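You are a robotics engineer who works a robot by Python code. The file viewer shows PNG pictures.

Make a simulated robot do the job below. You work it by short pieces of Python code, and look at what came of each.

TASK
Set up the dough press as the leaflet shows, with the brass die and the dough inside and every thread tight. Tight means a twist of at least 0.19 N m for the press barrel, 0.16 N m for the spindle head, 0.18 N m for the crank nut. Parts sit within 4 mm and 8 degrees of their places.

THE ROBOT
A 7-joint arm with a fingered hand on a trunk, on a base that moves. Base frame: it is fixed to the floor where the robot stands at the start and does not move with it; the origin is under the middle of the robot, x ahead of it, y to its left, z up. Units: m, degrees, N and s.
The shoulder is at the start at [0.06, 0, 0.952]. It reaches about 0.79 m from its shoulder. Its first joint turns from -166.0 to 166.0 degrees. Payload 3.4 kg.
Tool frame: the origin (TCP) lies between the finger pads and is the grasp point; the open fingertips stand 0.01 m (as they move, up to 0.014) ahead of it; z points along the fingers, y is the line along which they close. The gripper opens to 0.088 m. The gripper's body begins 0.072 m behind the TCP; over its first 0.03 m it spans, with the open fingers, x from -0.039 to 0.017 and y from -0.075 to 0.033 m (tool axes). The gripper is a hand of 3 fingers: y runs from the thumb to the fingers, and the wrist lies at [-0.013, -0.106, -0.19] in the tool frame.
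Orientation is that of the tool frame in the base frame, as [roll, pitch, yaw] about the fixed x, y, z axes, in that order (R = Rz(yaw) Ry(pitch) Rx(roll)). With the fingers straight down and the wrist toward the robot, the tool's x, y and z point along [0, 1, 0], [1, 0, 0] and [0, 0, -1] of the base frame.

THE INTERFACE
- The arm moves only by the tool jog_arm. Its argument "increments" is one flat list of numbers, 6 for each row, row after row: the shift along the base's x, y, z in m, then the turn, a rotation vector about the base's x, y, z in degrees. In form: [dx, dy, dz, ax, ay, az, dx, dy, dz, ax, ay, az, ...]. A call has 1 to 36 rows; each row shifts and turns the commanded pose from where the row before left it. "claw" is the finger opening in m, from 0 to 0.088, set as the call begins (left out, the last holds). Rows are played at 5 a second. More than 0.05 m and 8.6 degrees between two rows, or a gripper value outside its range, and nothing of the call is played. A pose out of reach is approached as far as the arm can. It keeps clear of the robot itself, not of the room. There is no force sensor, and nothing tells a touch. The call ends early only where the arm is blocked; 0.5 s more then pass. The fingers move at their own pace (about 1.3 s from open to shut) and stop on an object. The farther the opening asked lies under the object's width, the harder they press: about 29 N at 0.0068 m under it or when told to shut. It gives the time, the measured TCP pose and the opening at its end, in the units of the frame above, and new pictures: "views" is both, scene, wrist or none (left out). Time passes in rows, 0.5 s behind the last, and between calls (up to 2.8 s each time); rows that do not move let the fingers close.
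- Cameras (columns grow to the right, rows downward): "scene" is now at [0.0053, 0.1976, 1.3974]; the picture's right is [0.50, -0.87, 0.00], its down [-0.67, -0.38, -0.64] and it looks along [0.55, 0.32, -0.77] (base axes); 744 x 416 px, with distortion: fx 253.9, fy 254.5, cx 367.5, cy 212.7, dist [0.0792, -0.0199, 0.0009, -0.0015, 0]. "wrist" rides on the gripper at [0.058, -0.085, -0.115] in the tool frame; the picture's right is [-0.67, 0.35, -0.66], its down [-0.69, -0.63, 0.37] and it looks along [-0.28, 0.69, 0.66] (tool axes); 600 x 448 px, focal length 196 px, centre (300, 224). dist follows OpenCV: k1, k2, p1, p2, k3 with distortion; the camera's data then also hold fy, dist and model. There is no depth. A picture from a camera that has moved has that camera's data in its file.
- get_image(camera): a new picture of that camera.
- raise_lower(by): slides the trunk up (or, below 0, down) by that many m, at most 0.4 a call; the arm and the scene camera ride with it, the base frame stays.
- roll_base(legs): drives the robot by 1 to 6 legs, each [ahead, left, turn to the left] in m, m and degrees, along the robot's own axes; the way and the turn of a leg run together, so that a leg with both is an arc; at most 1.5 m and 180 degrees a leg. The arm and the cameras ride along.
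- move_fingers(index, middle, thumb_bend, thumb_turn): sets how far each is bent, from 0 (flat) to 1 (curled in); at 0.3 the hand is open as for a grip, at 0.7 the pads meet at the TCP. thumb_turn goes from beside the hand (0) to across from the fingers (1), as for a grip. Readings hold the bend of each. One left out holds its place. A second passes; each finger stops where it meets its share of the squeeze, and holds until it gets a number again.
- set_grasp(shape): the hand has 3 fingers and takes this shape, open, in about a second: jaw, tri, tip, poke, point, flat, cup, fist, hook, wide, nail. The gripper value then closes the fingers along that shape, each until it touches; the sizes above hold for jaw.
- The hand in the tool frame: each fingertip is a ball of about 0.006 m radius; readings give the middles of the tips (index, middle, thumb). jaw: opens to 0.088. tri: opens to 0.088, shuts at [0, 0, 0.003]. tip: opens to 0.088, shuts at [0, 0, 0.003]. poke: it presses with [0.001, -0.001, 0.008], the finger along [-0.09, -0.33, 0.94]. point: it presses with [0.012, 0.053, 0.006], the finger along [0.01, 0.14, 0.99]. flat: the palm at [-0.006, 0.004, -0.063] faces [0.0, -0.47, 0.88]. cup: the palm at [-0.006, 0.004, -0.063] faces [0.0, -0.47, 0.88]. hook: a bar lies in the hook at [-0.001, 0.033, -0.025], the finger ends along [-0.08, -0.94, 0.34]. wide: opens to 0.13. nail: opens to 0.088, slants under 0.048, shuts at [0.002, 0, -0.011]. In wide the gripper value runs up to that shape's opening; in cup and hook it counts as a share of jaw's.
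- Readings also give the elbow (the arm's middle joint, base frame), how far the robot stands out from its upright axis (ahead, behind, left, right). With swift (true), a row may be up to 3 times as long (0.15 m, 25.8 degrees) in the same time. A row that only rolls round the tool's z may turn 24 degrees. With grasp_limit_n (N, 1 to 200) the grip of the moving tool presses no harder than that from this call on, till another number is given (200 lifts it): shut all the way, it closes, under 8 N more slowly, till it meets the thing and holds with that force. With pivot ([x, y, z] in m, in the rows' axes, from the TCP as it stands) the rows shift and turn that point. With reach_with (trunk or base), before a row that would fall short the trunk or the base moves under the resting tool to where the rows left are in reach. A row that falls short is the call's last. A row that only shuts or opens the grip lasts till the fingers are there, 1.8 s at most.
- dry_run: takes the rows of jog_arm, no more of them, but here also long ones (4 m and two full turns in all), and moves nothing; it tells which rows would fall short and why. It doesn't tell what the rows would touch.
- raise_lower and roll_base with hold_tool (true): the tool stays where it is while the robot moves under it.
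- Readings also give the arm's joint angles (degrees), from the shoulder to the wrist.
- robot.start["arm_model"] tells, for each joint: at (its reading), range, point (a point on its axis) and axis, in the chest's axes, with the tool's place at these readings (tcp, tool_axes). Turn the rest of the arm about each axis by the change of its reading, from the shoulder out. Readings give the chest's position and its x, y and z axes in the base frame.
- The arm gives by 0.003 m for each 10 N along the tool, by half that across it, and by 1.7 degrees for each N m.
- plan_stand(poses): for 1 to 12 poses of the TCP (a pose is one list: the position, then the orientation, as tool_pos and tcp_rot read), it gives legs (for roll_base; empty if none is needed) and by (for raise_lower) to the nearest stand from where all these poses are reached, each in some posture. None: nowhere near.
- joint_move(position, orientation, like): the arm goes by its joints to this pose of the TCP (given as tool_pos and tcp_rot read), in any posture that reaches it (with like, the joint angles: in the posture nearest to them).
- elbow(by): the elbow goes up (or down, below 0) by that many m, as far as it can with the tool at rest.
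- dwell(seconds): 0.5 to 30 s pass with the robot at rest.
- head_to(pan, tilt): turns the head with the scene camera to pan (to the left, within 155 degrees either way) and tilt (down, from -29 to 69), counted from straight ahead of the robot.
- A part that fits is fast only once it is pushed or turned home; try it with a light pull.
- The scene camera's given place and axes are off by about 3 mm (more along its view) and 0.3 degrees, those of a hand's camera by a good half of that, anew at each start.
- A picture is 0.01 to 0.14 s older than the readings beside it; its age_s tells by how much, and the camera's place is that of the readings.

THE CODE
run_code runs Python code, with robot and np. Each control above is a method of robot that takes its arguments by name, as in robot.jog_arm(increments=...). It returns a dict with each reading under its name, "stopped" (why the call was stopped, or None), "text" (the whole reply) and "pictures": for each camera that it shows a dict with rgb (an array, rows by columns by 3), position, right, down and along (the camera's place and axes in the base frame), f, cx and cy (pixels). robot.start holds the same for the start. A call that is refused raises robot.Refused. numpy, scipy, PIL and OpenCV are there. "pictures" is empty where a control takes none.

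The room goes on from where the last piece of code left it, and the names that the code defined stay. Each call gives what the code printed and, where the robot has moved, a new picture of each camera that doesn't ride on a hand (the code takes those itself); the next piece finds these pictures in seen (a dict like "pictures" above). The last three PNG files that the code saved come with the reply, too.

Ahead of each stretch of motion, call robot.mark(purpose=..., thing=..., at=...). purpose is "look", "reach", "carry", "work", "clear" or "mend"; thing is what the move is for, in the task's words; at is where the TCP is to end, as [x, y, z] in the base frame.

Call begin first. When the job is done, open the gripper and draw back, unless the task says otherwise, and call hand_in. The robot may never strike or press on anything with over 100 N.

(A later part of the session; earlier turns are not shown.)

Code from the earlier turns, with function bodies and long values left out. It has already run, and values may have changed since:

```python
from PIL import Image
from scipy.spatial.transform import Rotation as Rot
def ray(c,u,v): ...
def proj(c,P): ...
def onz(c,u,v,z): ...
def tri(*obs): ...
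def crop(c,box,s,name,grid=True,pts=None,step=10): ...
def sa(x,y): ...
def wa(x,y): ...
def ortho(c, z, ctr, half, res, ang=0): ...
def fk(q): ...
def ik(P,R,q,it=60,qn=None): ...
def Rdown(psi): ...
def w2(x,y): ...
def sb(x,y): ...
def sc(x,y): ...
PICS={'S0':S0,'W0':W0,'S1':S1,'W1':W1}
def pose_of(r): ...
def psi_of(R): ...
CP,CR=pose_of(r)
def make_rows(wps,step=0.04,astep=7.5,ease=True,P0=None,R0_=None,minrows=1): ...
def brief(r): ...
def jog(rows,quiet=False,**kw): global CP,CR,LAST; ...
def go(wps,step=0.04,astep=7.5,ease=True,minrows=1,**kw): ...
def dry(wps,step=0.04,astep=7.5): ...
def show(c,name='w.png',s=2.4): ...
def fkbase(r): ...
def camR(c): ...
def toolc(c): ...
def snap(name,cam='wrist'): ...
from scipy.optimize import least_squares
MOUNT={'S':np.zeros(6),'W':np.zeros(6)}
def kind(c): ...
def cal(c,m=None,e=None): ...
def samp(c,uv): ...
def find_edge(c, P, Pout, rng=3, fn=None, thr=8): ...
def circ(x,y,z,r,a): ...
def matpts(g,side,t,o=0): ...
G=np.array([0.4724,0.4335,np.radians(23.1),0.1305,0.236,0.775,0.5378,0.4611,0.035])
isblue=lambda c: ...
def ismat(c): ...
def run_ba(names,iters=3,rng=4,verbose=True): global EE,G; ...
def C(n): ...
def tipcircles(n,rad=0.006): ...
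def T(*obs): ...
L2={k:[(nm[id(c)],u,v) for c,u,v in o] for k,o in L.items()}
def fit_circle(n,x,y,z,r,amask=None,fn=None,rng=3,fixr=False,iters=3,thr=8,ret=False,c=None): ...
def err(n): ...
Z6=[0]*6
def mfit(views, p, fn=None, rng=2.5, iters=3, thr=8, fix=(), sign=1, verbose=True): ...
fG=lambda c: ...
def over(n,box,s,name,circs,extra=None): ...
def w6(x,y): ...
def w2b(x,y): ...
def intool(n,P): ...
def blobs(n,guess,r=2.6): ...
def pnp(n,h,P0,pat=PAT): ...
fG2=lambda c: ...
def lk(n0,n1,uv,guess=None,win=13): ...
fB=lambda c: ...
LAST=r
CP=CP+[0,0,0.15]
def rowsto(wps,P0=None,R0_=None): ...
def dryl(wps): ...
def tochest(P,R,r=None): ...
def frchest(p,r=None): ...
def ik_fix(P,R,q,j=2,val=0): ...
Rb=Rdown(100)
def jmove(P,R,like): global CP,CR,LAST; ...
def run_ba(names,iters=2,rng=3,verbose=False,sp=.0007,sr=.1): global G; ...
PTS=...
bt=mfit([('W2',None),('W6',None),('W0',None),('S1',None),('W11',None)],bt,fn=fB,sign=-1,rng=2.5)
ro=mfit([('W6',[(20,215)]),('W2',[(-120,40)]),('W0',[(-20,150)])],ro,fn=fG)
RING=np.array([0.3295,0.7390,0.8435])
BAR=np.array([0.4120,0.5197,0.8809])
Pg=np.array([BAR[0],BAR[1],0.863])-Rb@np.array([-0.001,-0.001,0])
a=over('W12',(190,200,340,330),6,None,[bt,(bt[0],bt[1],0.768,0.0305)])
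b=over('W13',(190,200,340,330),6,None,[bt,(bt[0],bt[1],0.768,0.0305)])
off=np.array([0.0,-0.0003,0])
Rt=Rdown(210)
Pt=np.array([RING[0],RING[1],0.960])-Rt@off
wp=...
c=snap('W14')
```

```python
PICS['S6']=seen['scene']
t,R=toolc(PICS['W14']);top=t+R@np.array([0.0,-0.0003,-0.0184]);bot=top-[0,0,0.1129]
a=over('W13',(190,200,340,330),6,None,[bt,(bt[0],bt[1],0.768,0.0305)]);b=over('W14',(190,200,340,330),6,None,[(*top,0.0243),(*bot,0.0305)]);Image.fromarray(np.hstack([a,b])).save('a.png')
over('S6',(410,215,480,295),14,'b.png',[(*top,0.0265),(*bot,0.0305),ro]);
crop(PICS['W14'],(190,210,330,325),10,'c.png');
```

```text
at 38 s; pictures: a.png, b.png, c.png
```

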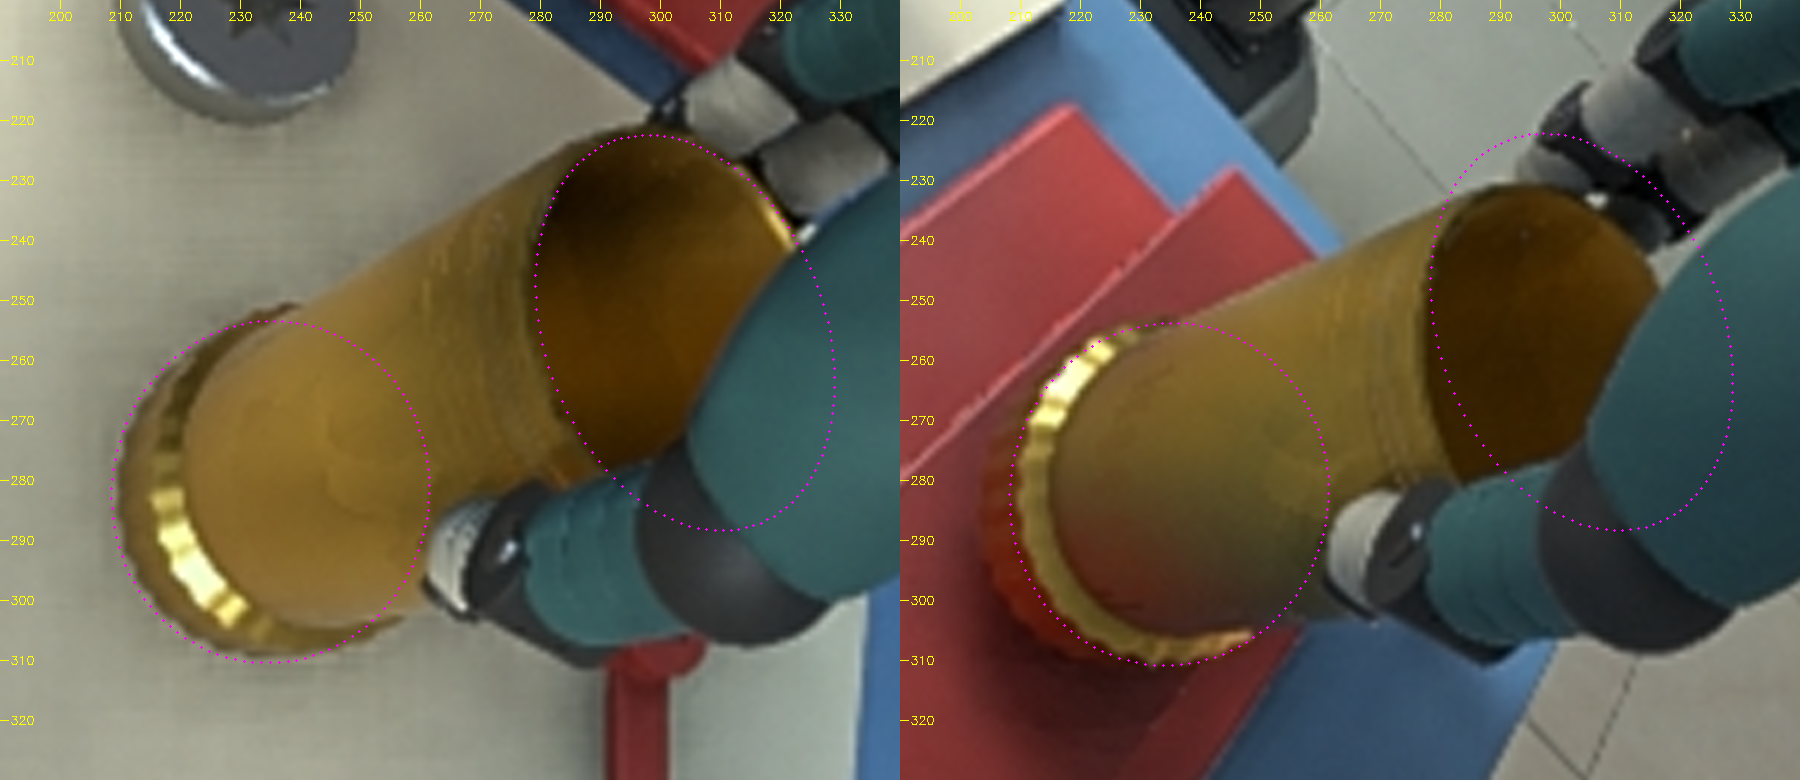

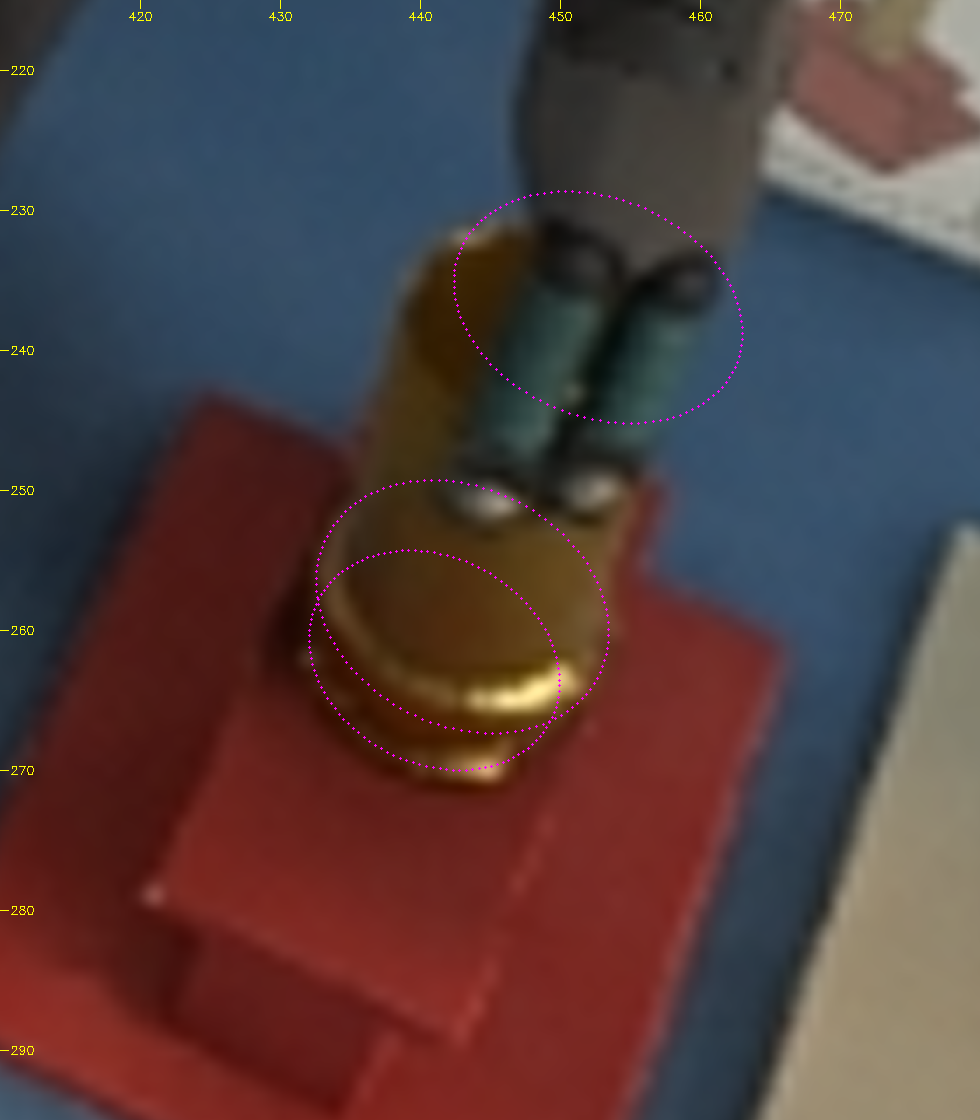

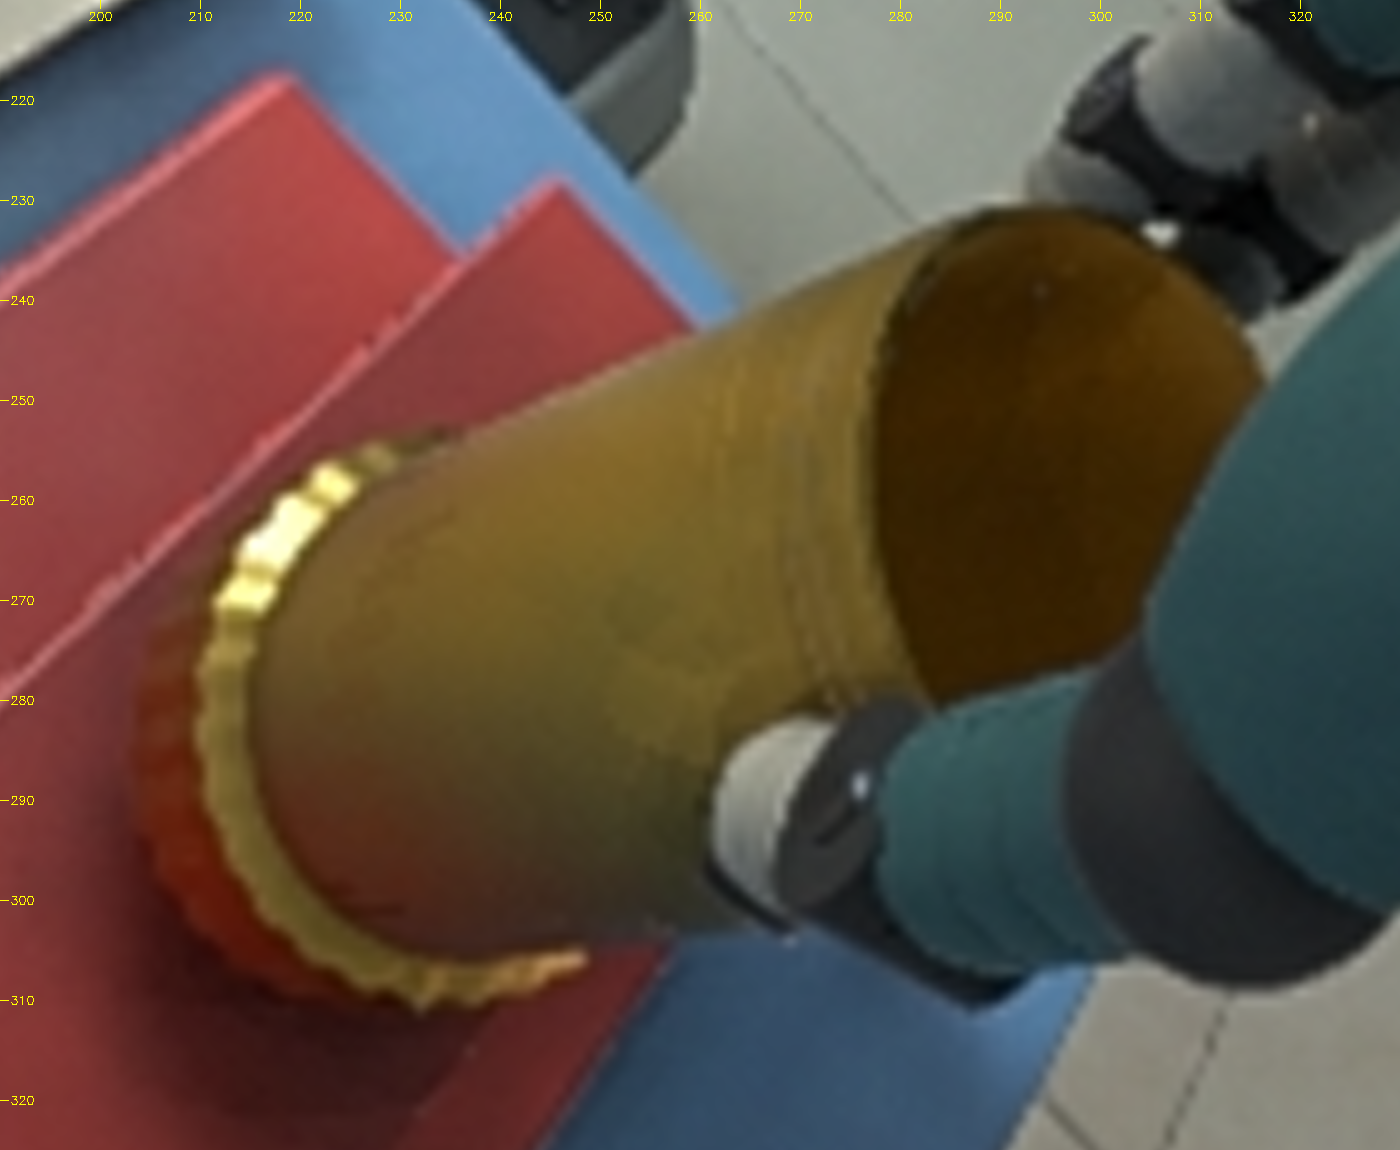

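```python
def axR(n):
    n=np.array(n,float);n/=np.linalg.norm(n);v=np.cross([0,0,1.],n);s=np.linalg.norm(v)
    return Rot.from_rotvec(v/s*np.arcsin(s)).as_matrix() if s>1e-9 else np.eye(3)
def circ3(P,R,h,r,a=np.linspace(0,2*np.pi,181)): return P+circ(0,0,h,r,a)@R.T
def res_circle(c,P,R,h,r,uv):
    out=[]
    for u,v in uv:
        o,d=ray(c,u,v);o=R.T@(o-P);d=R.T@d;t=(h-o[2])/d[2];X=o+t*d;a=np.arctan2(X[1],X[0])
        q=proj(c,circ3(P,R,h,r,np.array([a,a+.02])));tt=q[1]-q[0];nn=np.array([tt[1],-tt[0]])/np.linalg.norm(tt)
        out.append((np.array([u,v])-q[0])@nn)
    return np.array(out)
def res_sil(c,P,R,r,uv):
    out=[]
    for u,v in uv:
        o,d=ray(c,u,v);n=np.cross(d,R[:,2]);n/=np.linalg.norm(n);dist=abs((o-P)@n)
        o2=R.T@(o-P);d2=R.T@d;t=-(o2[:2]@d2[:2])/(d2[:2]@d2[:2]);out.append((dist-r)*c['f']/t)
    return np.array(out)
def px(l,org,s): return np.array(l,float)/s+org
o=(190,210)
F14=dict(far=px([(1000,208),(1050,207),(1100,215),(1150,237),(1200,285),(1240,335),(1262,378)],o,10),
near=px([(925,262),(895,315),(877,400),(872,500),(882,590),(905,660),(925,700)],o,10),
sil=px([(500,420),(600,375),(700,331),(800,287),(900,243),(600,948),(660,942),(720,936)],o,10),
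col=px([(380,445),(300,472),(240,535),(213,610),(197,700),(197,770),(215,845),(260,915),(330,975),(420,1005),(500,1000),(570,975)],o,10),
jun=px([(400,470),(330,520),(280,590),(255,670),(249,750),(263,830),(310,905),(390,950),(470,962),(540,957)],o,10),
bot=px([(145,660),(132,750),(140,830),(175,905),(240,970)],o,10))
crop(PICS['W13'],(190,210,330,325),10,'c.png');
```

```text
at 38 s; pictures: c.png
```

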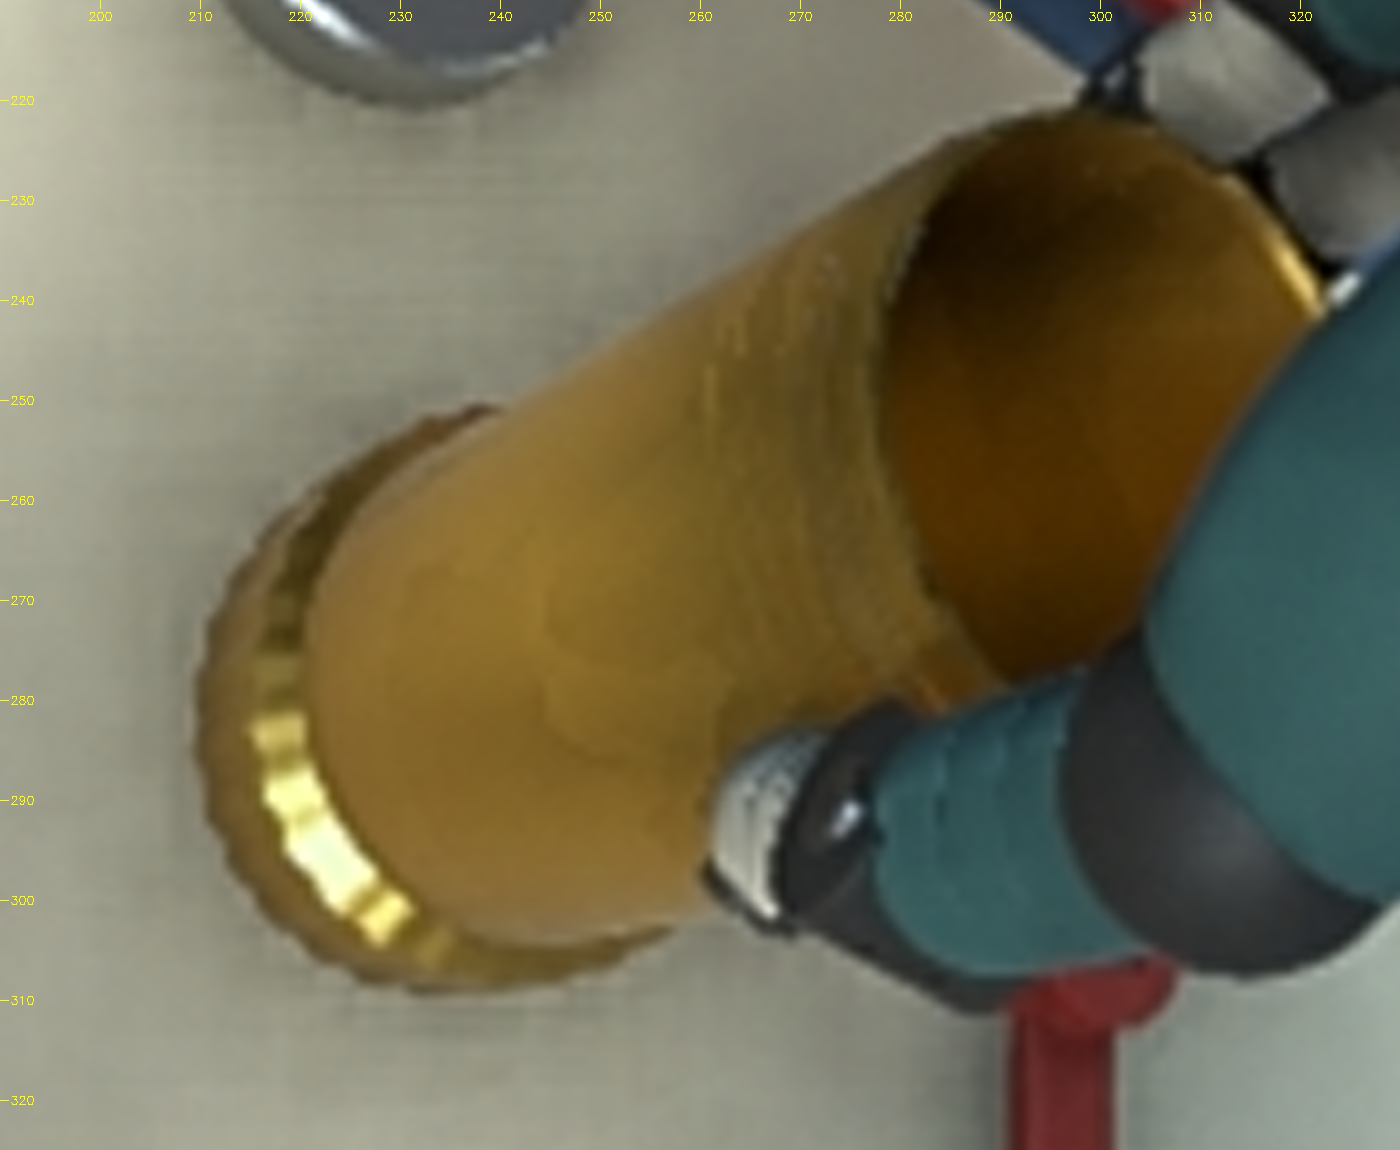

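```python
F13=dict(far=px([(1000,120),(1060,107),(1160,127),(1240,180),(1295,245),(1322,297)],o,10),
near=px([(925,218),(893,300),(881,400),(893,500),(922,580),(960,640)],o,10),
sil=px([(520,397),(600,349),(700,290),(800,228),(900,167),(695,915)],o,10),
col=px([(470,408),(400,430),(325,490),(278,570),(255,670),(250,730),(265,805),(300,873),(370,940),(500,986),(580,972),(650,945)],o,10),
jun=px([(470,435),(390,478),(335,545),(307,630),(303,715),(328,805),(375,875),(450,930),(540,946),(620,932)],o,10),
bot=px([(232,575),(205,640),(196,720),(207,810),(245,895),(320,962),(400,988)],o,10))
def bres(c,P,R,D,F):
    H,rf,rn,rs,hc,rc,rb=D;out=[]
    for k,(h,r) in dict(far=(H,rf),near=(H,rn),col=(hc,rc),jun=(hc,rs),bot=(0.0005,rb)).items():
        if k in F: out.append(res_circle(c,P,R,h,r,F[k]))
    if 'sil' in F: out.append(res_sil(c,P,R,rs,F['sil']))
    return np.concatenate(out)
c=C('W13')
f=lambda x:np.r_[bres(c,np.array([x[0],x[1],0.768]),np.eye(3),x[2:],F13),(x[7]-x[8])/0.001]
s=least_squares(f,[.412,.5197,.1129,.0255,.0245,.026,.016,.0305,.0305],x_scale=1e-3);BD=s.x[2:];print(s.x,s.fun.std(),intool('W13',[s.x[0],s.x[1],.768]))
def bfit(n,F,P0):
    c=C(n);f=lambda x:bres(c,x[:3],axR([x[3],x[4],1]),BD,F)
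    s=least_squares(f,np.r_[P0,0,0],x_scale=[1e-3]*3+[.01]*2);R=axR([s.x[3],s.x[4],1]);sd=np.sqrt(np.diag(np.linalg.inv(s.jac.T@s.jac)))*0.35
    print(n,'bottom',s.x[:3],'axis',R[:,2],'tilt %.2f toward %.0f'%(np.degrees(np.arccos(R[2,2])),np.degrees(np.arctan2(R[1,2],R[0,2]))),'rms %.2f'%s.fun.std(),'sd',sd)
    print('  tool: bottom',intool(n,s.x[:3]),'top',intool(n,s.x[:3]+BD[0]*R[:,2]));return s.x[:3],R
Pb14,Rb14=bfit('W14',F14,bot-[0,0,.008])
pts=np.vstack([circ3(Pb14,Rb14,BD[0],.026),circ3(Pb14,Rb14,BD[4],BD[5]),circ3(Pb14,Rb14,0,BD[6])])
crop(PICS['S6'],(410,215,480,295),14,'b.png',pts=proj(C('S6'),pts[::3]));
crop(PICS['W14'],(60,160,260,410),5,'a.png');
```

```text
[0.4122 0.5196 0.1115 0.0263 0.0243 0.0262 0.0171 0.0301 0.0299] 0.3998888069910751 [-0.0001  0.0004  0.0945]
W14 bottom [0.3343 0.7374 0.8544] axis [-0.0616  0.0553  0.9966] tilt 4.75 toward 138 rms 0.53 sd [0.0001 0.0001 0.0004 0.0025 0.0018]
  tool: bottom [ 0.0024 -0.0019  0.1054] top [-0.0062  0.0007 -0.0058]
at 38 s; pictures: b.png, a.png
```

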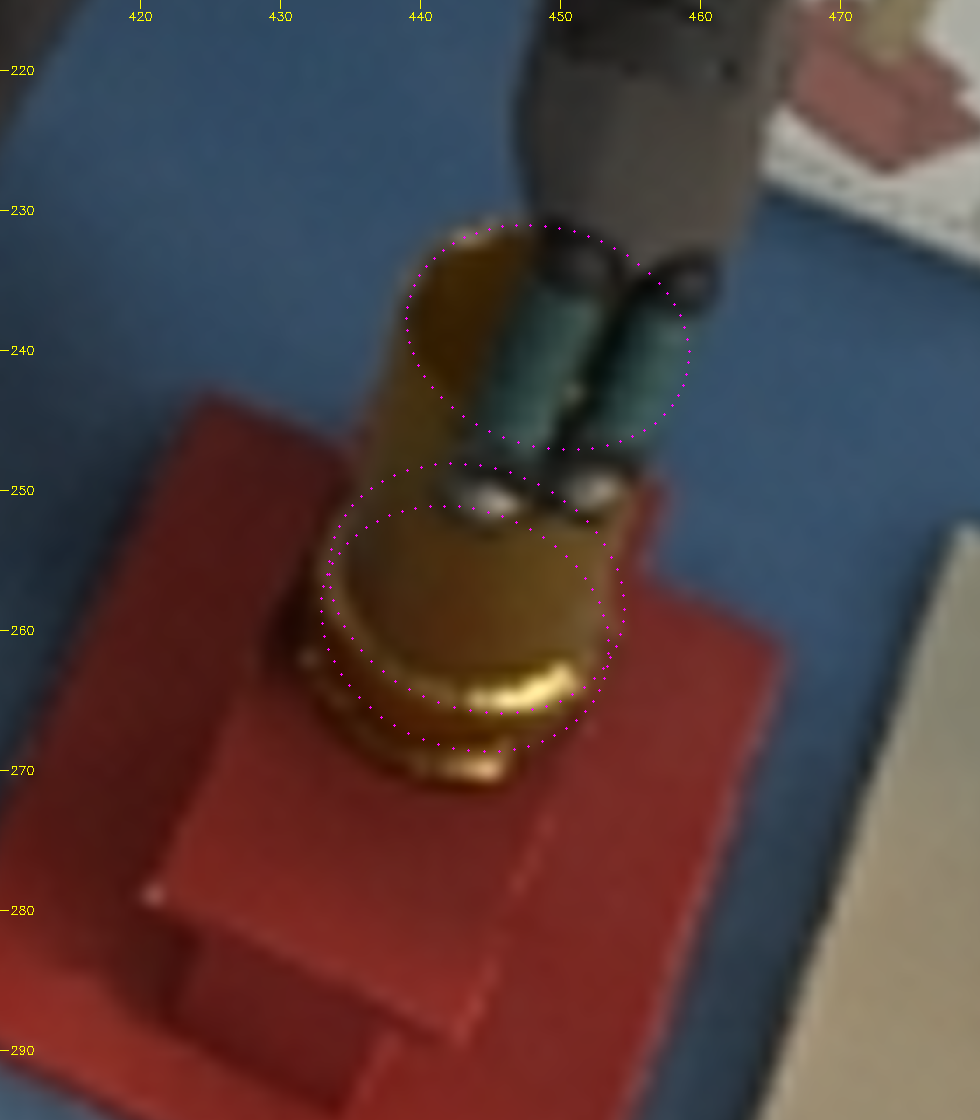

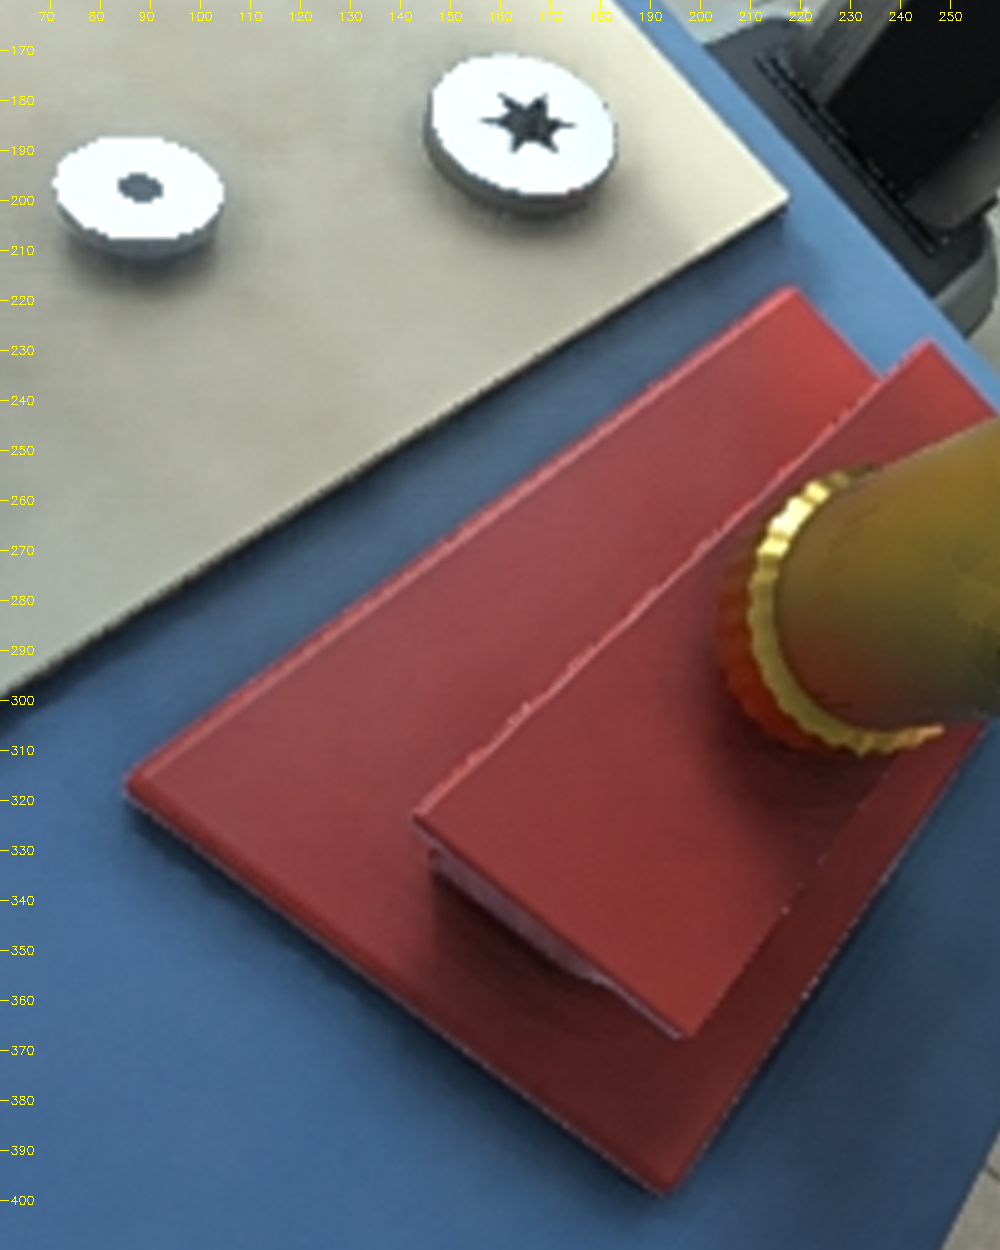

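```python
PTS['star'].append(('W14',60+529/5,160+123/5));PTS['nut'].append(('W14',60+141/5,160+187/5))
NAMES=['S0','S1','S3','S5','W0','W1','W2','W3','W4','W6','W10','W11','W13','W14']
run_ba(NAMES,verbose=True)
ro=mfit([('W6',[(20,215)]),('W2',[(-120,40)]),('W0',[(-20,150)])],ro,fn=fG)
c=C('W13');s=least_squares(f,np.r_[.412,.5197,BD],x_scale=1e-3);BD=s.x[2:];print(s.x)
Pb14,Rb14=bfit('W14',F14,Pb14)
print('plate corners from W14 at z .8325',[onz(C('W14'),60+x/5,160+y/5,0.8325) for x,y in ((415,817),(688,1033),(928,338))])
cs=[T(*(L2[k]+ex))[0] for k,ex in (('st top bl',[w6(618,489),w2b(60,277),('W11',316.2,178.2)]),('st top br',[w2b(262,355),('W11',311.8,199.0)]),('st top fr',[w6(571,900),w2b(88,641),('W11',245.8,147.0)]),('st top fl',[w6(381,809),('W11',258.8,128.0)]))];print(np.array(cs),np.mean(cs,0))
```

```text
G [0.4774 0.4323 0.4031 0.1343 0.2391 0.7681 0.5479 0.4623 0.0365] th 23.09450719757116 sd z 0.0019243277265863985 bias [0.2079 0.2192]
S mm [1.98 1.53 3.26] deg [ 0.109  0.073 -0.103] sd [1.19 1.84 1.94] [0.112 0.088 0.087]
W mm [ 0.32  1.45 -2.69] deg [-0.043 -0.073 -0.069] sd [1.23 0.78 1.28] [0.07  0.075 0.067]
die [0.3291 0.739  0.8535] [0.0003, 0.0003]
die0 [0.6253 0.2993 0.7827] [0.0001, 0.0001, 0.0001]
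star [0.336  0.5737 0.7829] [0.0006, 0.0006, 0.0001, 0.0011, 0.0004, 0.0001, 0.0003]
nut [0.4166 0.5848 0.7819] [0.0005, 0.0002, 0.0004, 0.0002, 0.0003, 0.0004]
S0 [ 0.01 -0.05 -0.04] [-0.004  0.013 -0.029]
S1 [-0.24 -0.04  0.04] [ 0.004 -0.029 -0.029]
S3 [0.1  0.11 0.06] [0.005 0.011 0.012]
S5 [0.23 0.07 0.1 ] [0.006 0.013 0.035]
W0 [ 0.34 -0.1  -0.62] [-0.016  0.07  -0.079]
W1 [ 0.18 -0.09  0.02] [0.018 0.039 0.004]
W2 [ 0.09 -1.15  0.99] [0.104 0.068 0.103]
W3 [0.24 0.7  0.04] [-0.049  0.019 -0.002]
W4 [-0.47 -0.24 -0.04] [ 0.027 -0.031 -0.005]
W6 [0.13 0.09 0.37] [-0.03  -0.056 -0.054]
W10 [-0.73  0.51  0.09] [-0.001 -0.145 -0.012]
W11 [-0.14  0.12 -0.5 ] [-0.033 -0.105 -0.065]
W13 [-0.18 -0.36 -0.63] [0.024 0.02  0.065]
W14 [0.53 0.6  0.01] [-0.045  0.078  0.035]
fit [0.3298 0.738  0.8438 0.0267] n 187 rms 0.36
[0.4121 0.5197 0.1118 0.0263 0.0243 0.0263 0.0172 0.0302 0.03  ]
W14 bottom [0.3335 0.7388 0.8543] axis [-0.0599  0.0555  0.9967] tilt 4.68 toward 137 rms 0.52 sd [0.0001 0.0001 0.0004 0.0025 0.0018]
  tool: bottom [ 0.0008 -0.0019  0.1055] top [-0.0077  0.0005 -0.006 ]
plate corners from W14 at z .8325 [array([0.4117, 0.7392, 0.8325]), array([0.3843, 0.8   , 0.8325]), array([0.2727, 0.6765, 0.8325])]
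[[0.3843 0.7984 0.8338]
 [0.4102 0.7362 0.836 ]
 [0.2739 0.6763 0.8349]
 [0.2476 0.7381 0.8346]] [0.329  0.7373 0.8348]
at 38 s; pictures: none, as the robot has not moved
```

```python
RING=np.array([0.3295,0.7383,0.8438])
lever=Pb14-toolc(PICS['W14'])[0]
Rfix=Rb14.T
foot=CP+lever+np.r_[RING[:2]-Pb14[:2],0]
P1=foot-Rfix@lever;R1=Rfix@CR
robot.mark(purpose='mend',thing='press barrel',at=(P1+[0,0,-0.0075]).tolist())
rows=np.vstack([make_rows([(P1,R1)],step=0.003,astep=1.3,ease=False),[[0,0,-0.0025,0,0,0]]*3])
jog(rows,claw=0.0,grasp_limit_n=200)
c=snap('W15');crop(c,(190,210,330,325),10,'c.png');
```

```text
t 40.0 pos [0.3322 0.7323 0.9508] psi -150.1 rot [178.5, 4.3, -60.2] w 0.0359 stop None 
   err mm [ 0.7 -0.2 -1.5] rot err [-0.21  0.01 -0.14] q [-11.3, 59.8, 21.2, 50.9, -1.8, 106.7, -159.9] 
   tips [[0.0052, 0.026, 0.0028], [-0.0087, 0.0281, 0.0042], [-0.0001, -0.0306, 0.0028]] bend [0.52, 0.5, 0.55, 1.0]
W15 rest pose [0.3335 0.7334 0.9517] psi -150.08 err mm [ 2.   0.9 -0.6] rot err [-0.05 -0.1  -0.13]
at 40 s; pictures: scene, c.png
```

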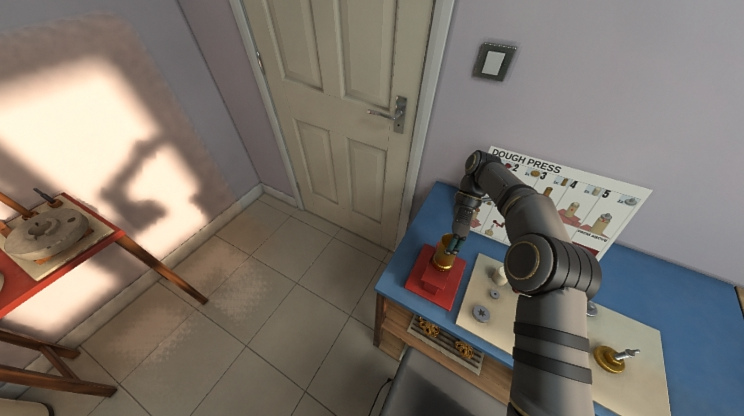

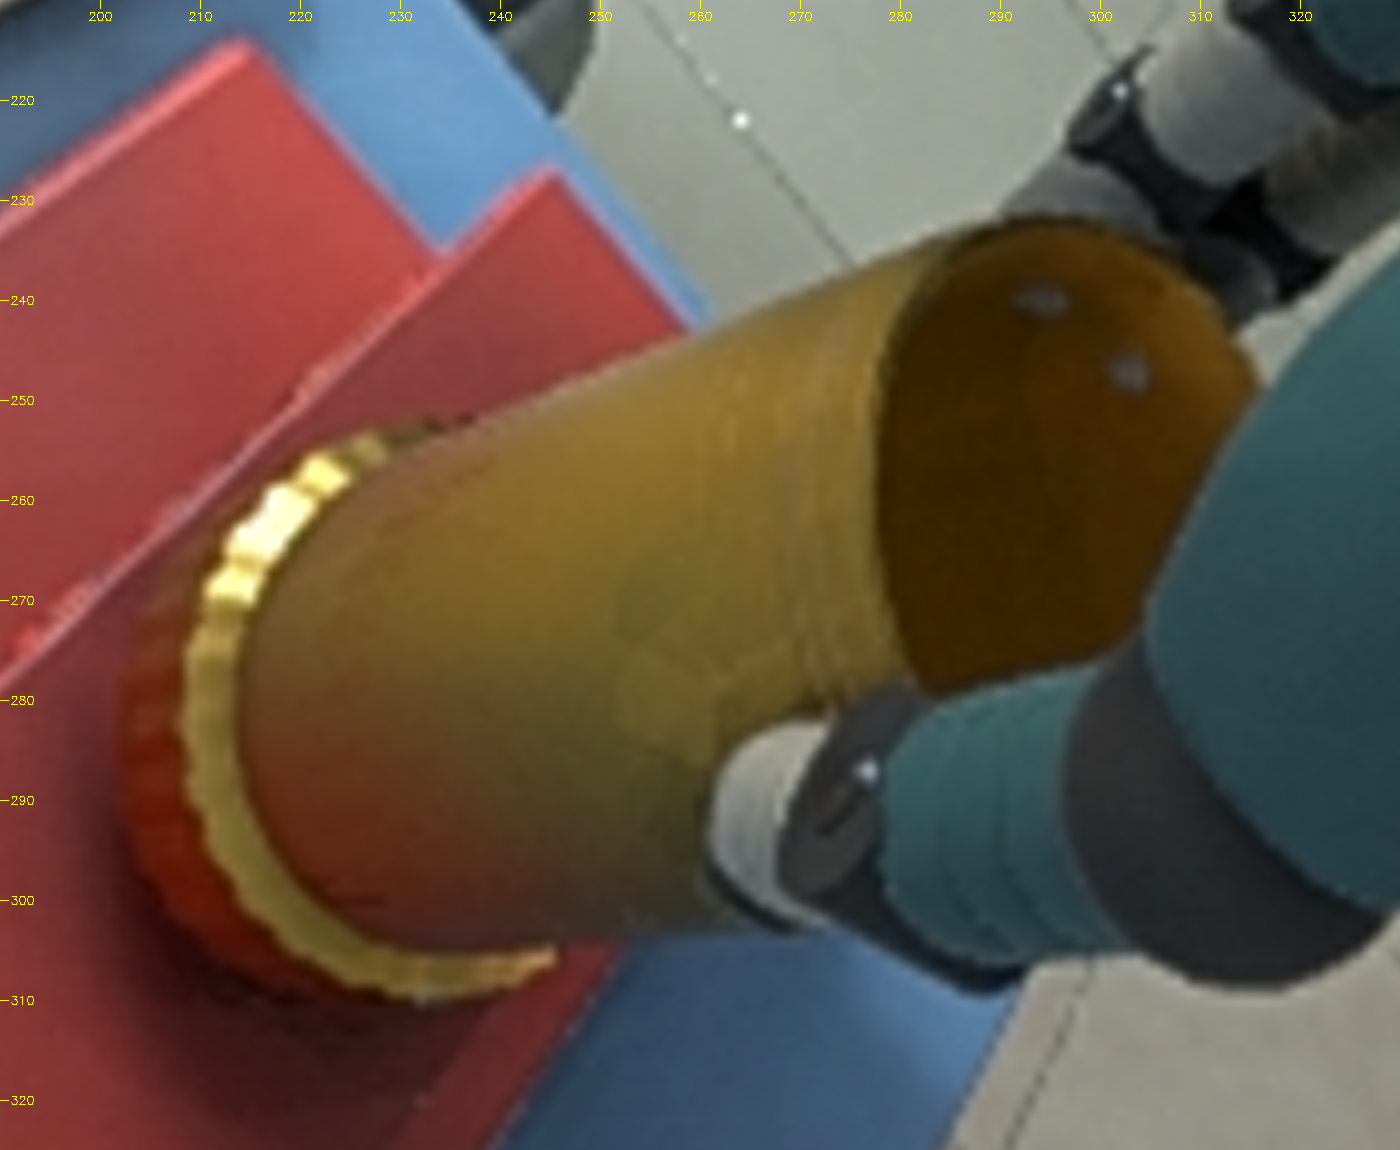

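```python
ST=np.array([0.3295,0.7383,np.radians(23.1),0.092,0.074,0.7665,0.773])
def stpts(g,side,t,campos,o=0):
    x,y,th,a,b,z0,z1=g;u=np.array([np.cos(th),np.sin(th),0]);v=np.array([-u[1],u[0],0])
    n,h,w,l=[(u,a,v,b),(-u,a,v,b),(v,b,u,a),(-v,b,u,a)][side]
    z=z0 if (campos-np.array([x,y,0]))@n>h else z1
    return np.array([x,y,z])+(h+o)*n+t[:,None]*l*w
isred=lambda c:(c[:,0]>1.5*c[:,1])&(c[:,0]>1.4*c[:,2])&(c[:,0]>50)
isblue2=lambda c:(c[:,2]>1.25*c[:,0])&(c[:,2]>45)&(c[:,2]>1.12*c[:,1])
def scene_obs(n,c,rng,st=None,mat=True):
    obs=[];st=ST if st is None else st
    for side in range(4):
        if mat:
            t=np.linspace(-.97,.97,70 if side<2 else 45)
            e,nn,ok,ci,co=find_edge(c,matpts(G,side,t),matpts(G,side,t,.002),rng,fn=lambda c:c[...,0])
            ok&=isblue(co)&ismat(ci)
            if ok.sum()>3: obs.append((n,side,t[ok],e[ok],nn[ok]))
        t=np.linspace(-.93,.93,35)
        e,nn,ok,ci,co=find_edge(c,stpts(st,side,t,c['position']),stpts(st,side,t,c['position'],.002),rng,fn=lambda c:100*(c[...,0]-c[...,2])/(c[...,0]+c[...,2]+5))
        ok&=isblue2(co)&isred(ci)
        if ok.sum()>3: obs.append((n,5+side,t[ok],e[ok],nn[ok]))
    if mat:
        a=np.linspace(0,2*np.pi,40)
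        e,nn,ok,ci,co=find_edge(c,circ(G[6],G[7],G[5],G[8],a),circ(G[6],G[7],G[5],G[8]+.002,a),rng,fn=lambda c:-c[...,0])
        ok&=(ci[:,1]>1.4*ci[:,0])&(ci[:,1]>1.4*ci[:,2])&ismat(co)
        if ok.sum()>3: obs.append((n,4,a[ok],e[ok],nn[ok]))
    return obs
def ores(c,o,g,st):
    n,side,t,e,nn=o
    P=matpts(g,side,t) if side<4 else circ(g[6],g[7],g[5],g[8],t) if side==4 else stpts(st,side-5,t,PICS[n]['position'])
    return ((proj(c,P)-e)*nn).sum(1)+(0.2 if side<4 else 0)
def run_ba(names,iters=2,rng=4,verbose=False,sp=.0007,sr=.1):
    global G,ST
    for n in names: EE.setdefault(n,np.zeros(6))
    keys=list(PTS);N=len(names)
    for it in range(iters):
        obs=sum([scene_obs(n,C(n),rng if it==0 else 2.5) for n in names],[])
        def res(x):
            g=x[:9];m={'S':x[9:15],'W':x[15:21]};st=x[21:28];cs={n:cal(PICS[n],m[kind(PICS[n])],x[28+6*i:34+6*i]) for i,n in enumerate(names)}
            out=[ores(cs[o[0]],o,g,st)/0.7 for o in obs]
            for k,P in zip(keys,x[28+6*N:].reshape(-1,3)):
                for n,u,v in PTS[k]:
                    if n in cs: out.append((proj(cs[n],P)[0]-[u,v])/0.35)
            out+=[x[9:12]/.003,x[12:15]/np.radians(.3),x[15:18]/.0018,x[18:21]/np.radians(.22),[(st[5]-g[5]+.0015)/.001]]
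            E=x[28:28+6*N].reshape(-1,6);out+=[(E[:,:3]/sp).ravel(),(E[:,3:]/np.radians(sr)).ravel()]
            return np.concatenate(out)
        x0=np.r_[G,MOUNT['S'],MOUNT['W'],ST,np.concatenate([EE[n] for n in names]),np.array([T(*PTS[k])[0] for k in keys]).ravel()]
        sol=least_squares(res,x0,loss='soft_l1',f_scale=1.5,x_scale=1e-3,max_nfev=10)
        x=sol.x;G=x[:9];MOUNT['S']=x[9:15];MOUNT['W']=x[15:21];ST=x[21:28]
        for i,n in enumerate(names): EE[n]=x[28+6*i:34+6*i]
    print('G',G,'\nST',ST,np.degrees(ST[2]))
    for k in 'SW': print(k,'mm',(MOUNT[k][:3]*1e3).round(2),'deg',np.degrees(MOUNT[k][3:]).round(3))
    for k in keys: print(k,*T(*PTS[k]))
    if verbose:
        for n in names: print(n,(EE[n][:3]*1e3).round(2),np.degrees(EE[n][3:]).round(3),[(o[1],len(o[2]),round(float(ores(C(n),o,G,ST).mean()),2)) for o in obs if o[0]==n])
import time;t0=time.time()
NAMES=['S0','S1','S3','S5','W0','W2','W3','W4','W6','W10','W11','W13','W14','W15']
run_ba(NAMES,verbose=True,iters=3);print(time.time()-t0)
```

```text
G [0.4775 0.4328 0.4015 0.1345 0.2392 0.7684 0.548  0.4626 0.0366] 
ST [0.3302 0.7385 0.4188 0.095  0.0758 0.7653 0.7682] 23.9960326982545
S mm [0.32 0.99 3.77] deg [ 0.139  0.178 -0.052]
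W mm [ 0.42  1.5  -2.89] deg [ 0.002 -0.02   0.047]
die [0.3294 0.7393 0.8544] [0.0001, 0.0001]
die0 [0.6252 0.2994 0.783 ] [0.0, 0.0001, 0.0001]
star [0.3362 0.5743 0.7831] [0.0006, 0.0005, 0.0001, 0.0011, 0.0004, 0.0001, 0.0006]
nut [0.4166 0.5853 0.7826] [0.0006, 0.0003, 0.0005, 0.0003, 0.0002, 0.0006]
S0 [-0.11  0.04 -0.03] [-0.024  0.017 -0.015] [(0, 68, -0.07), (5, 15, 0.11), (1, 5, -0.17), (2, 22, 0.25), (7, 8, -0.8), (3, 45, 0.02), (8, 15, -0.24), (4, 36, 0.03)]
S1 [-0.29 -0.16 -0.09] [ 0.017 -0.028 -0.026] [(0, 65, 0.01), (5, 15, 0.02), (6, 35, -0.01), (2, 4, 0.03), (7, 35, -0.02), (3, 37, -0.0), (8, 35, -0.1), (4, 29, -0.03)]
S3 [0.26 0.07 0.15] [0.011 0.015 0.013] [(0, 49, 0.0), (5, 15, 0.0), (6, 35, -0.01), (7, 35, -0.02), (3, 37, -0.03), (8, 35, 0.0), (4, 13, 0.06)]
S5 [0.16 0.1  0.13] [0.01  0.014 0.022] [(0, 46, 0.02), (5, 16, 0.13), (1, 9, -0.05), (6, 35, 0.03), (2, 8, -0.11), (7, 35, -0.12), (3, 17, -0.06), (8, 34, -0.14), (4, 28, 0.01)]
W0 [ 1.11  0.27 -1.16] [-0.033 -0.052 -0.107] [(0, 49, -0.09), (5, 14, -0.19), (1, 59, -0.14), (6, 35, 0.04), (2, 45, 0.07), (7, 34, 0.19), (3, 33, 0.07), (8, 35, 0.3), (4, 35, 0.08)]
W2 [-0.23 -1.37  0.91] [0.068 0.054 0.074] [(0, 49, 0.01), (5, 13, -0.07), (1, 70, -0.0), (6, 15, -0.07), (2, 11, 0.08), (3, 13, 0.05), (8, 35, 0.03), (4, 22, -0.01)]
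W3 [ 0.23  0.7  -0.34] [-0.082  0.024 -0.042] [(0, 8, -0.04), (1, 10, 0.06), (3, 36, -0.01)]
W4 [-0.54 -0.25 -0.12] [ 0.023 -0.031 -0.034] [(0, 19, 0.03), (3, 30, -0.0)]
W6 [ 0.1  -0.31  0.61] [-0.029  0.041  0.021] [(0, 36, -0.11), (5, 11, 0.25), (6, 35, 0.01), (7, 31, -0.09), (3, 11, 0.29), (8, 21, -0.15), (4, 22, -0.12)]
W10 [-0.65  0.58  0.18] [ 0.09  -0.077  0.066] [(0, 21, -0.11), (5, 12, 0.21), (6, 35, 0.03), (7, 31, -0.03), (8, 21, -0.13), (4, 26, -0.04)]
W11 [ 0.06  0.22 -0.7 ] [-0.041 -0.067 -0.102] [(0, 25, -0.0), (5, 14, 0.27), (1, 38, 0.02), (6, 35, 0.08), (2, 43, -0.11), (8, 35, 0.05), (4, 37, 0.03)]
W13 [ 0.32 -0.27 -0.81] [0.07  0.078 0.117] [(0, 23, 0.06), (5, 10, 0.1), (1, 34, -0.02), (6, 35, 0.04), (2, 11, -0.34), (8, 29, -0.2), (4, 25, -0.16)]
W14 [-0.19  0.85  0.99] [-0.062  0.016  0.003] [(5, 35, -0.05), (1, 53, 0.04), (6, 10, -0.46), (7, 24, 0.12), (8, 35, 0.04)]
W15 [ 0.06 -0.42  0.04] [0.004 0.006 0.011] [(5, 35, -0.01), (1, 46, 0.05), (6, 11, -0.49), (7, 25, 0.16), (8, 35, 0.04)]
28.747628211975098
at 40 s; pictures: none, as the robot has not moved
```

```python
RING=np.array([0.3299,0.7386,0.8442])
def register(n,rng=4,stand=True,sp=.0008,sr=.1):
    EE[n]=np.zeros(6);st=ST.copy()
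    for it in range(3):
        obs=scene_obs(n,C(n),rng if it==0 else 2.5,st)
        if not stand: obs=[o for o in obs if o[1]<5]
        f=lambda x:np.concatenate([ores(cal(PICS[n],e=x),o,G,st)/0.7 for o in obs]+[x[:3]/sp,x[3:]/np.radians(sr)])
        EE[n]=least_squares(f,EE[n],loss='soft_l1',f_scale=1.5,x_scale=1e-3).x
    print('reg',n,(EE[n][:3]*1e3).round(2),np.degrees(EE[n][3:]).round(2),[(o[1],len(o[2]),round(float(ores(C(n),o,G,st).mean()),2),round(float(ores(C(n),o,G,st).std()),2)) for o in obs])
def truetool(n): return toolc(C(n))[0]-toolc(cal(PICS[n]))[0]+toolc(PICS[n])[0]
def snapF(n,F,rng=2.0):
    # move hand-picked points of each feature onto the nearest colour edge
    c=PICS[n];out={}
    for k,uv in F.items():
        parts=[uv] if k!='sil' else [uv[uv[:,1]<280],uv[uv[:,1]>=280]]
        E=[]
        for q in parts:
            if len(q)<2: E.append(q);continue
            from scipy.interpolate import interp1d
            s=np.r_[0,np.cumsum(np.linalg.norm(np.diff(q,axis=0),axis=1))];ss=np.arange(0,s[-1],2.0)
            q=interp1d(s,q,axis=0,kind='cubic' if len(q)>4 else 'linear')(ss);t=np.gradient(q,axis=0);nn=np.stack([t[:,1],-t[:,0]],1);nn/=np.linalg.norm(nn,axis=1)[:,None]
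            d=np.arange(-rng-.5,rng+.51,.125);col=samp(c,q[:,None]+d[None,:,None]*nn[:,None]);g=np.linalg.norm(col[:,8:]-col[:,:-8],axis=2);d2=d[4:-4];j=g.argmax(1);ok=(j>0)&(j<len(d2)-1)&(g.max(1)>7)
            E.append((q+d2[j][:,None]*nn)[ok])
        out[k]=np.vstack(E)
    return out
def bfit(n,F,P0):
    c=C(n);f=lambda x:bres(c,x[:3],axR([x[3],x[4],1]),BD,F)
    s=least_squares(f,np.r_[P0,0,0],x_scale=[1e-3]*3+[.01]*2,loss='soft_l1',f_scale=0.4);R=axR([s.x[3],s.x[4],1])
    print(n,'bottom',s.x[:3],'axis',R[:,2],'tilt %.2f toward %.0f'%(np.degrees(np.arccos(R[2,2])),np.degrees(np.arctan2(R[1,2],R[0,2]))),'rms %.2f'%s.fun.std(),'top',s.x[:3]+BD[0]*R[:,2]);return s.x[:3],R
F13s=snapF('W13',F13,1.2);c=C('W13')
f=lambda x:np.r_[bres(c,np.array([x[0],x[1],G[5]]),np.eye(3),x[2:],F13s),(x[7]-x[8])/0.001]
s=least_squares(f,np.r_[.412,.5197,BD],x_scale=1e-3,loss='soft_l1',f_scale=0.4);BD=s.x[2:];print(s.x,s.fun.std())
bfit('W13',F13s,[.412,.5197,.768])
bfit('W14',snapF('W14',F14,1.2),Pb14)
F15={k:v+([-1.2,-0.5] if k in('col','jun','bot') else [0,0.2]) for k,v in F14.items()};F15s=snapF('W15',F15,1.5)
Pb15,Rb15=bfit('W15',F15s,Pb14)
crop(PICS['W15'],(190,210,330,325),10,'c.png',pts=np.vstack(list(F15s.values())));
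PICS['S7']=seen['scene'];register('S7')
pts=np.vstack([circ3(Pb15,Rb15,BD[0],.026),circ3(Pb15,Rb15,BD[4],BD[5]),circ3(Pb15,Rb15,0,BD[6])])
crop(PICS['S7'],(410,215,480,295),14,'b.png',pts=proj(C('S7'),pts[::3]));
```

```text
[0.4126 0.5205 0.1117 0.0262 0.0246 0.0263 0.0171 0.0303 0.0302] 0.5124211275634851
W13 bottom [0.4123 0.5204 0.7692] axis [ 0.0028 -0.0075  1.    ] tilt 0.46 toward -69 rms 0.49 top [0.4126 0.5196 0.8809]
W14 bottom [0.3329 0.7382 0.8529] axis [-0.0633  0.0565  0.9964] tilt 4.87 toward 138 rms 0.45 top [0.3258 0.7446 0.9643]
W15 bottom [0.3305 0.7361 0.8465] axis [-0.0102  0.024   0.9997] tilt 1.49 toward 113 rms 0.46 top [0.3294 0.7388 0.9582]
reg S7 [0.51 0.34 0.67] [ 0.    0.01 -0.01] [(0, 34, 0.02, 0.1), (5, 16, 0.12, 0.2), (1, 4, -0.09, 0.16), (6, 35, 0.05, 0.13), (2, 13, -0.0, 0.11), (7, 35, -0.22, 0.21), (3, 35, -0.04, 0.18), (8, 35, -0.12, 0.21)]
at 40 s; pictures: c.png, b.png
```

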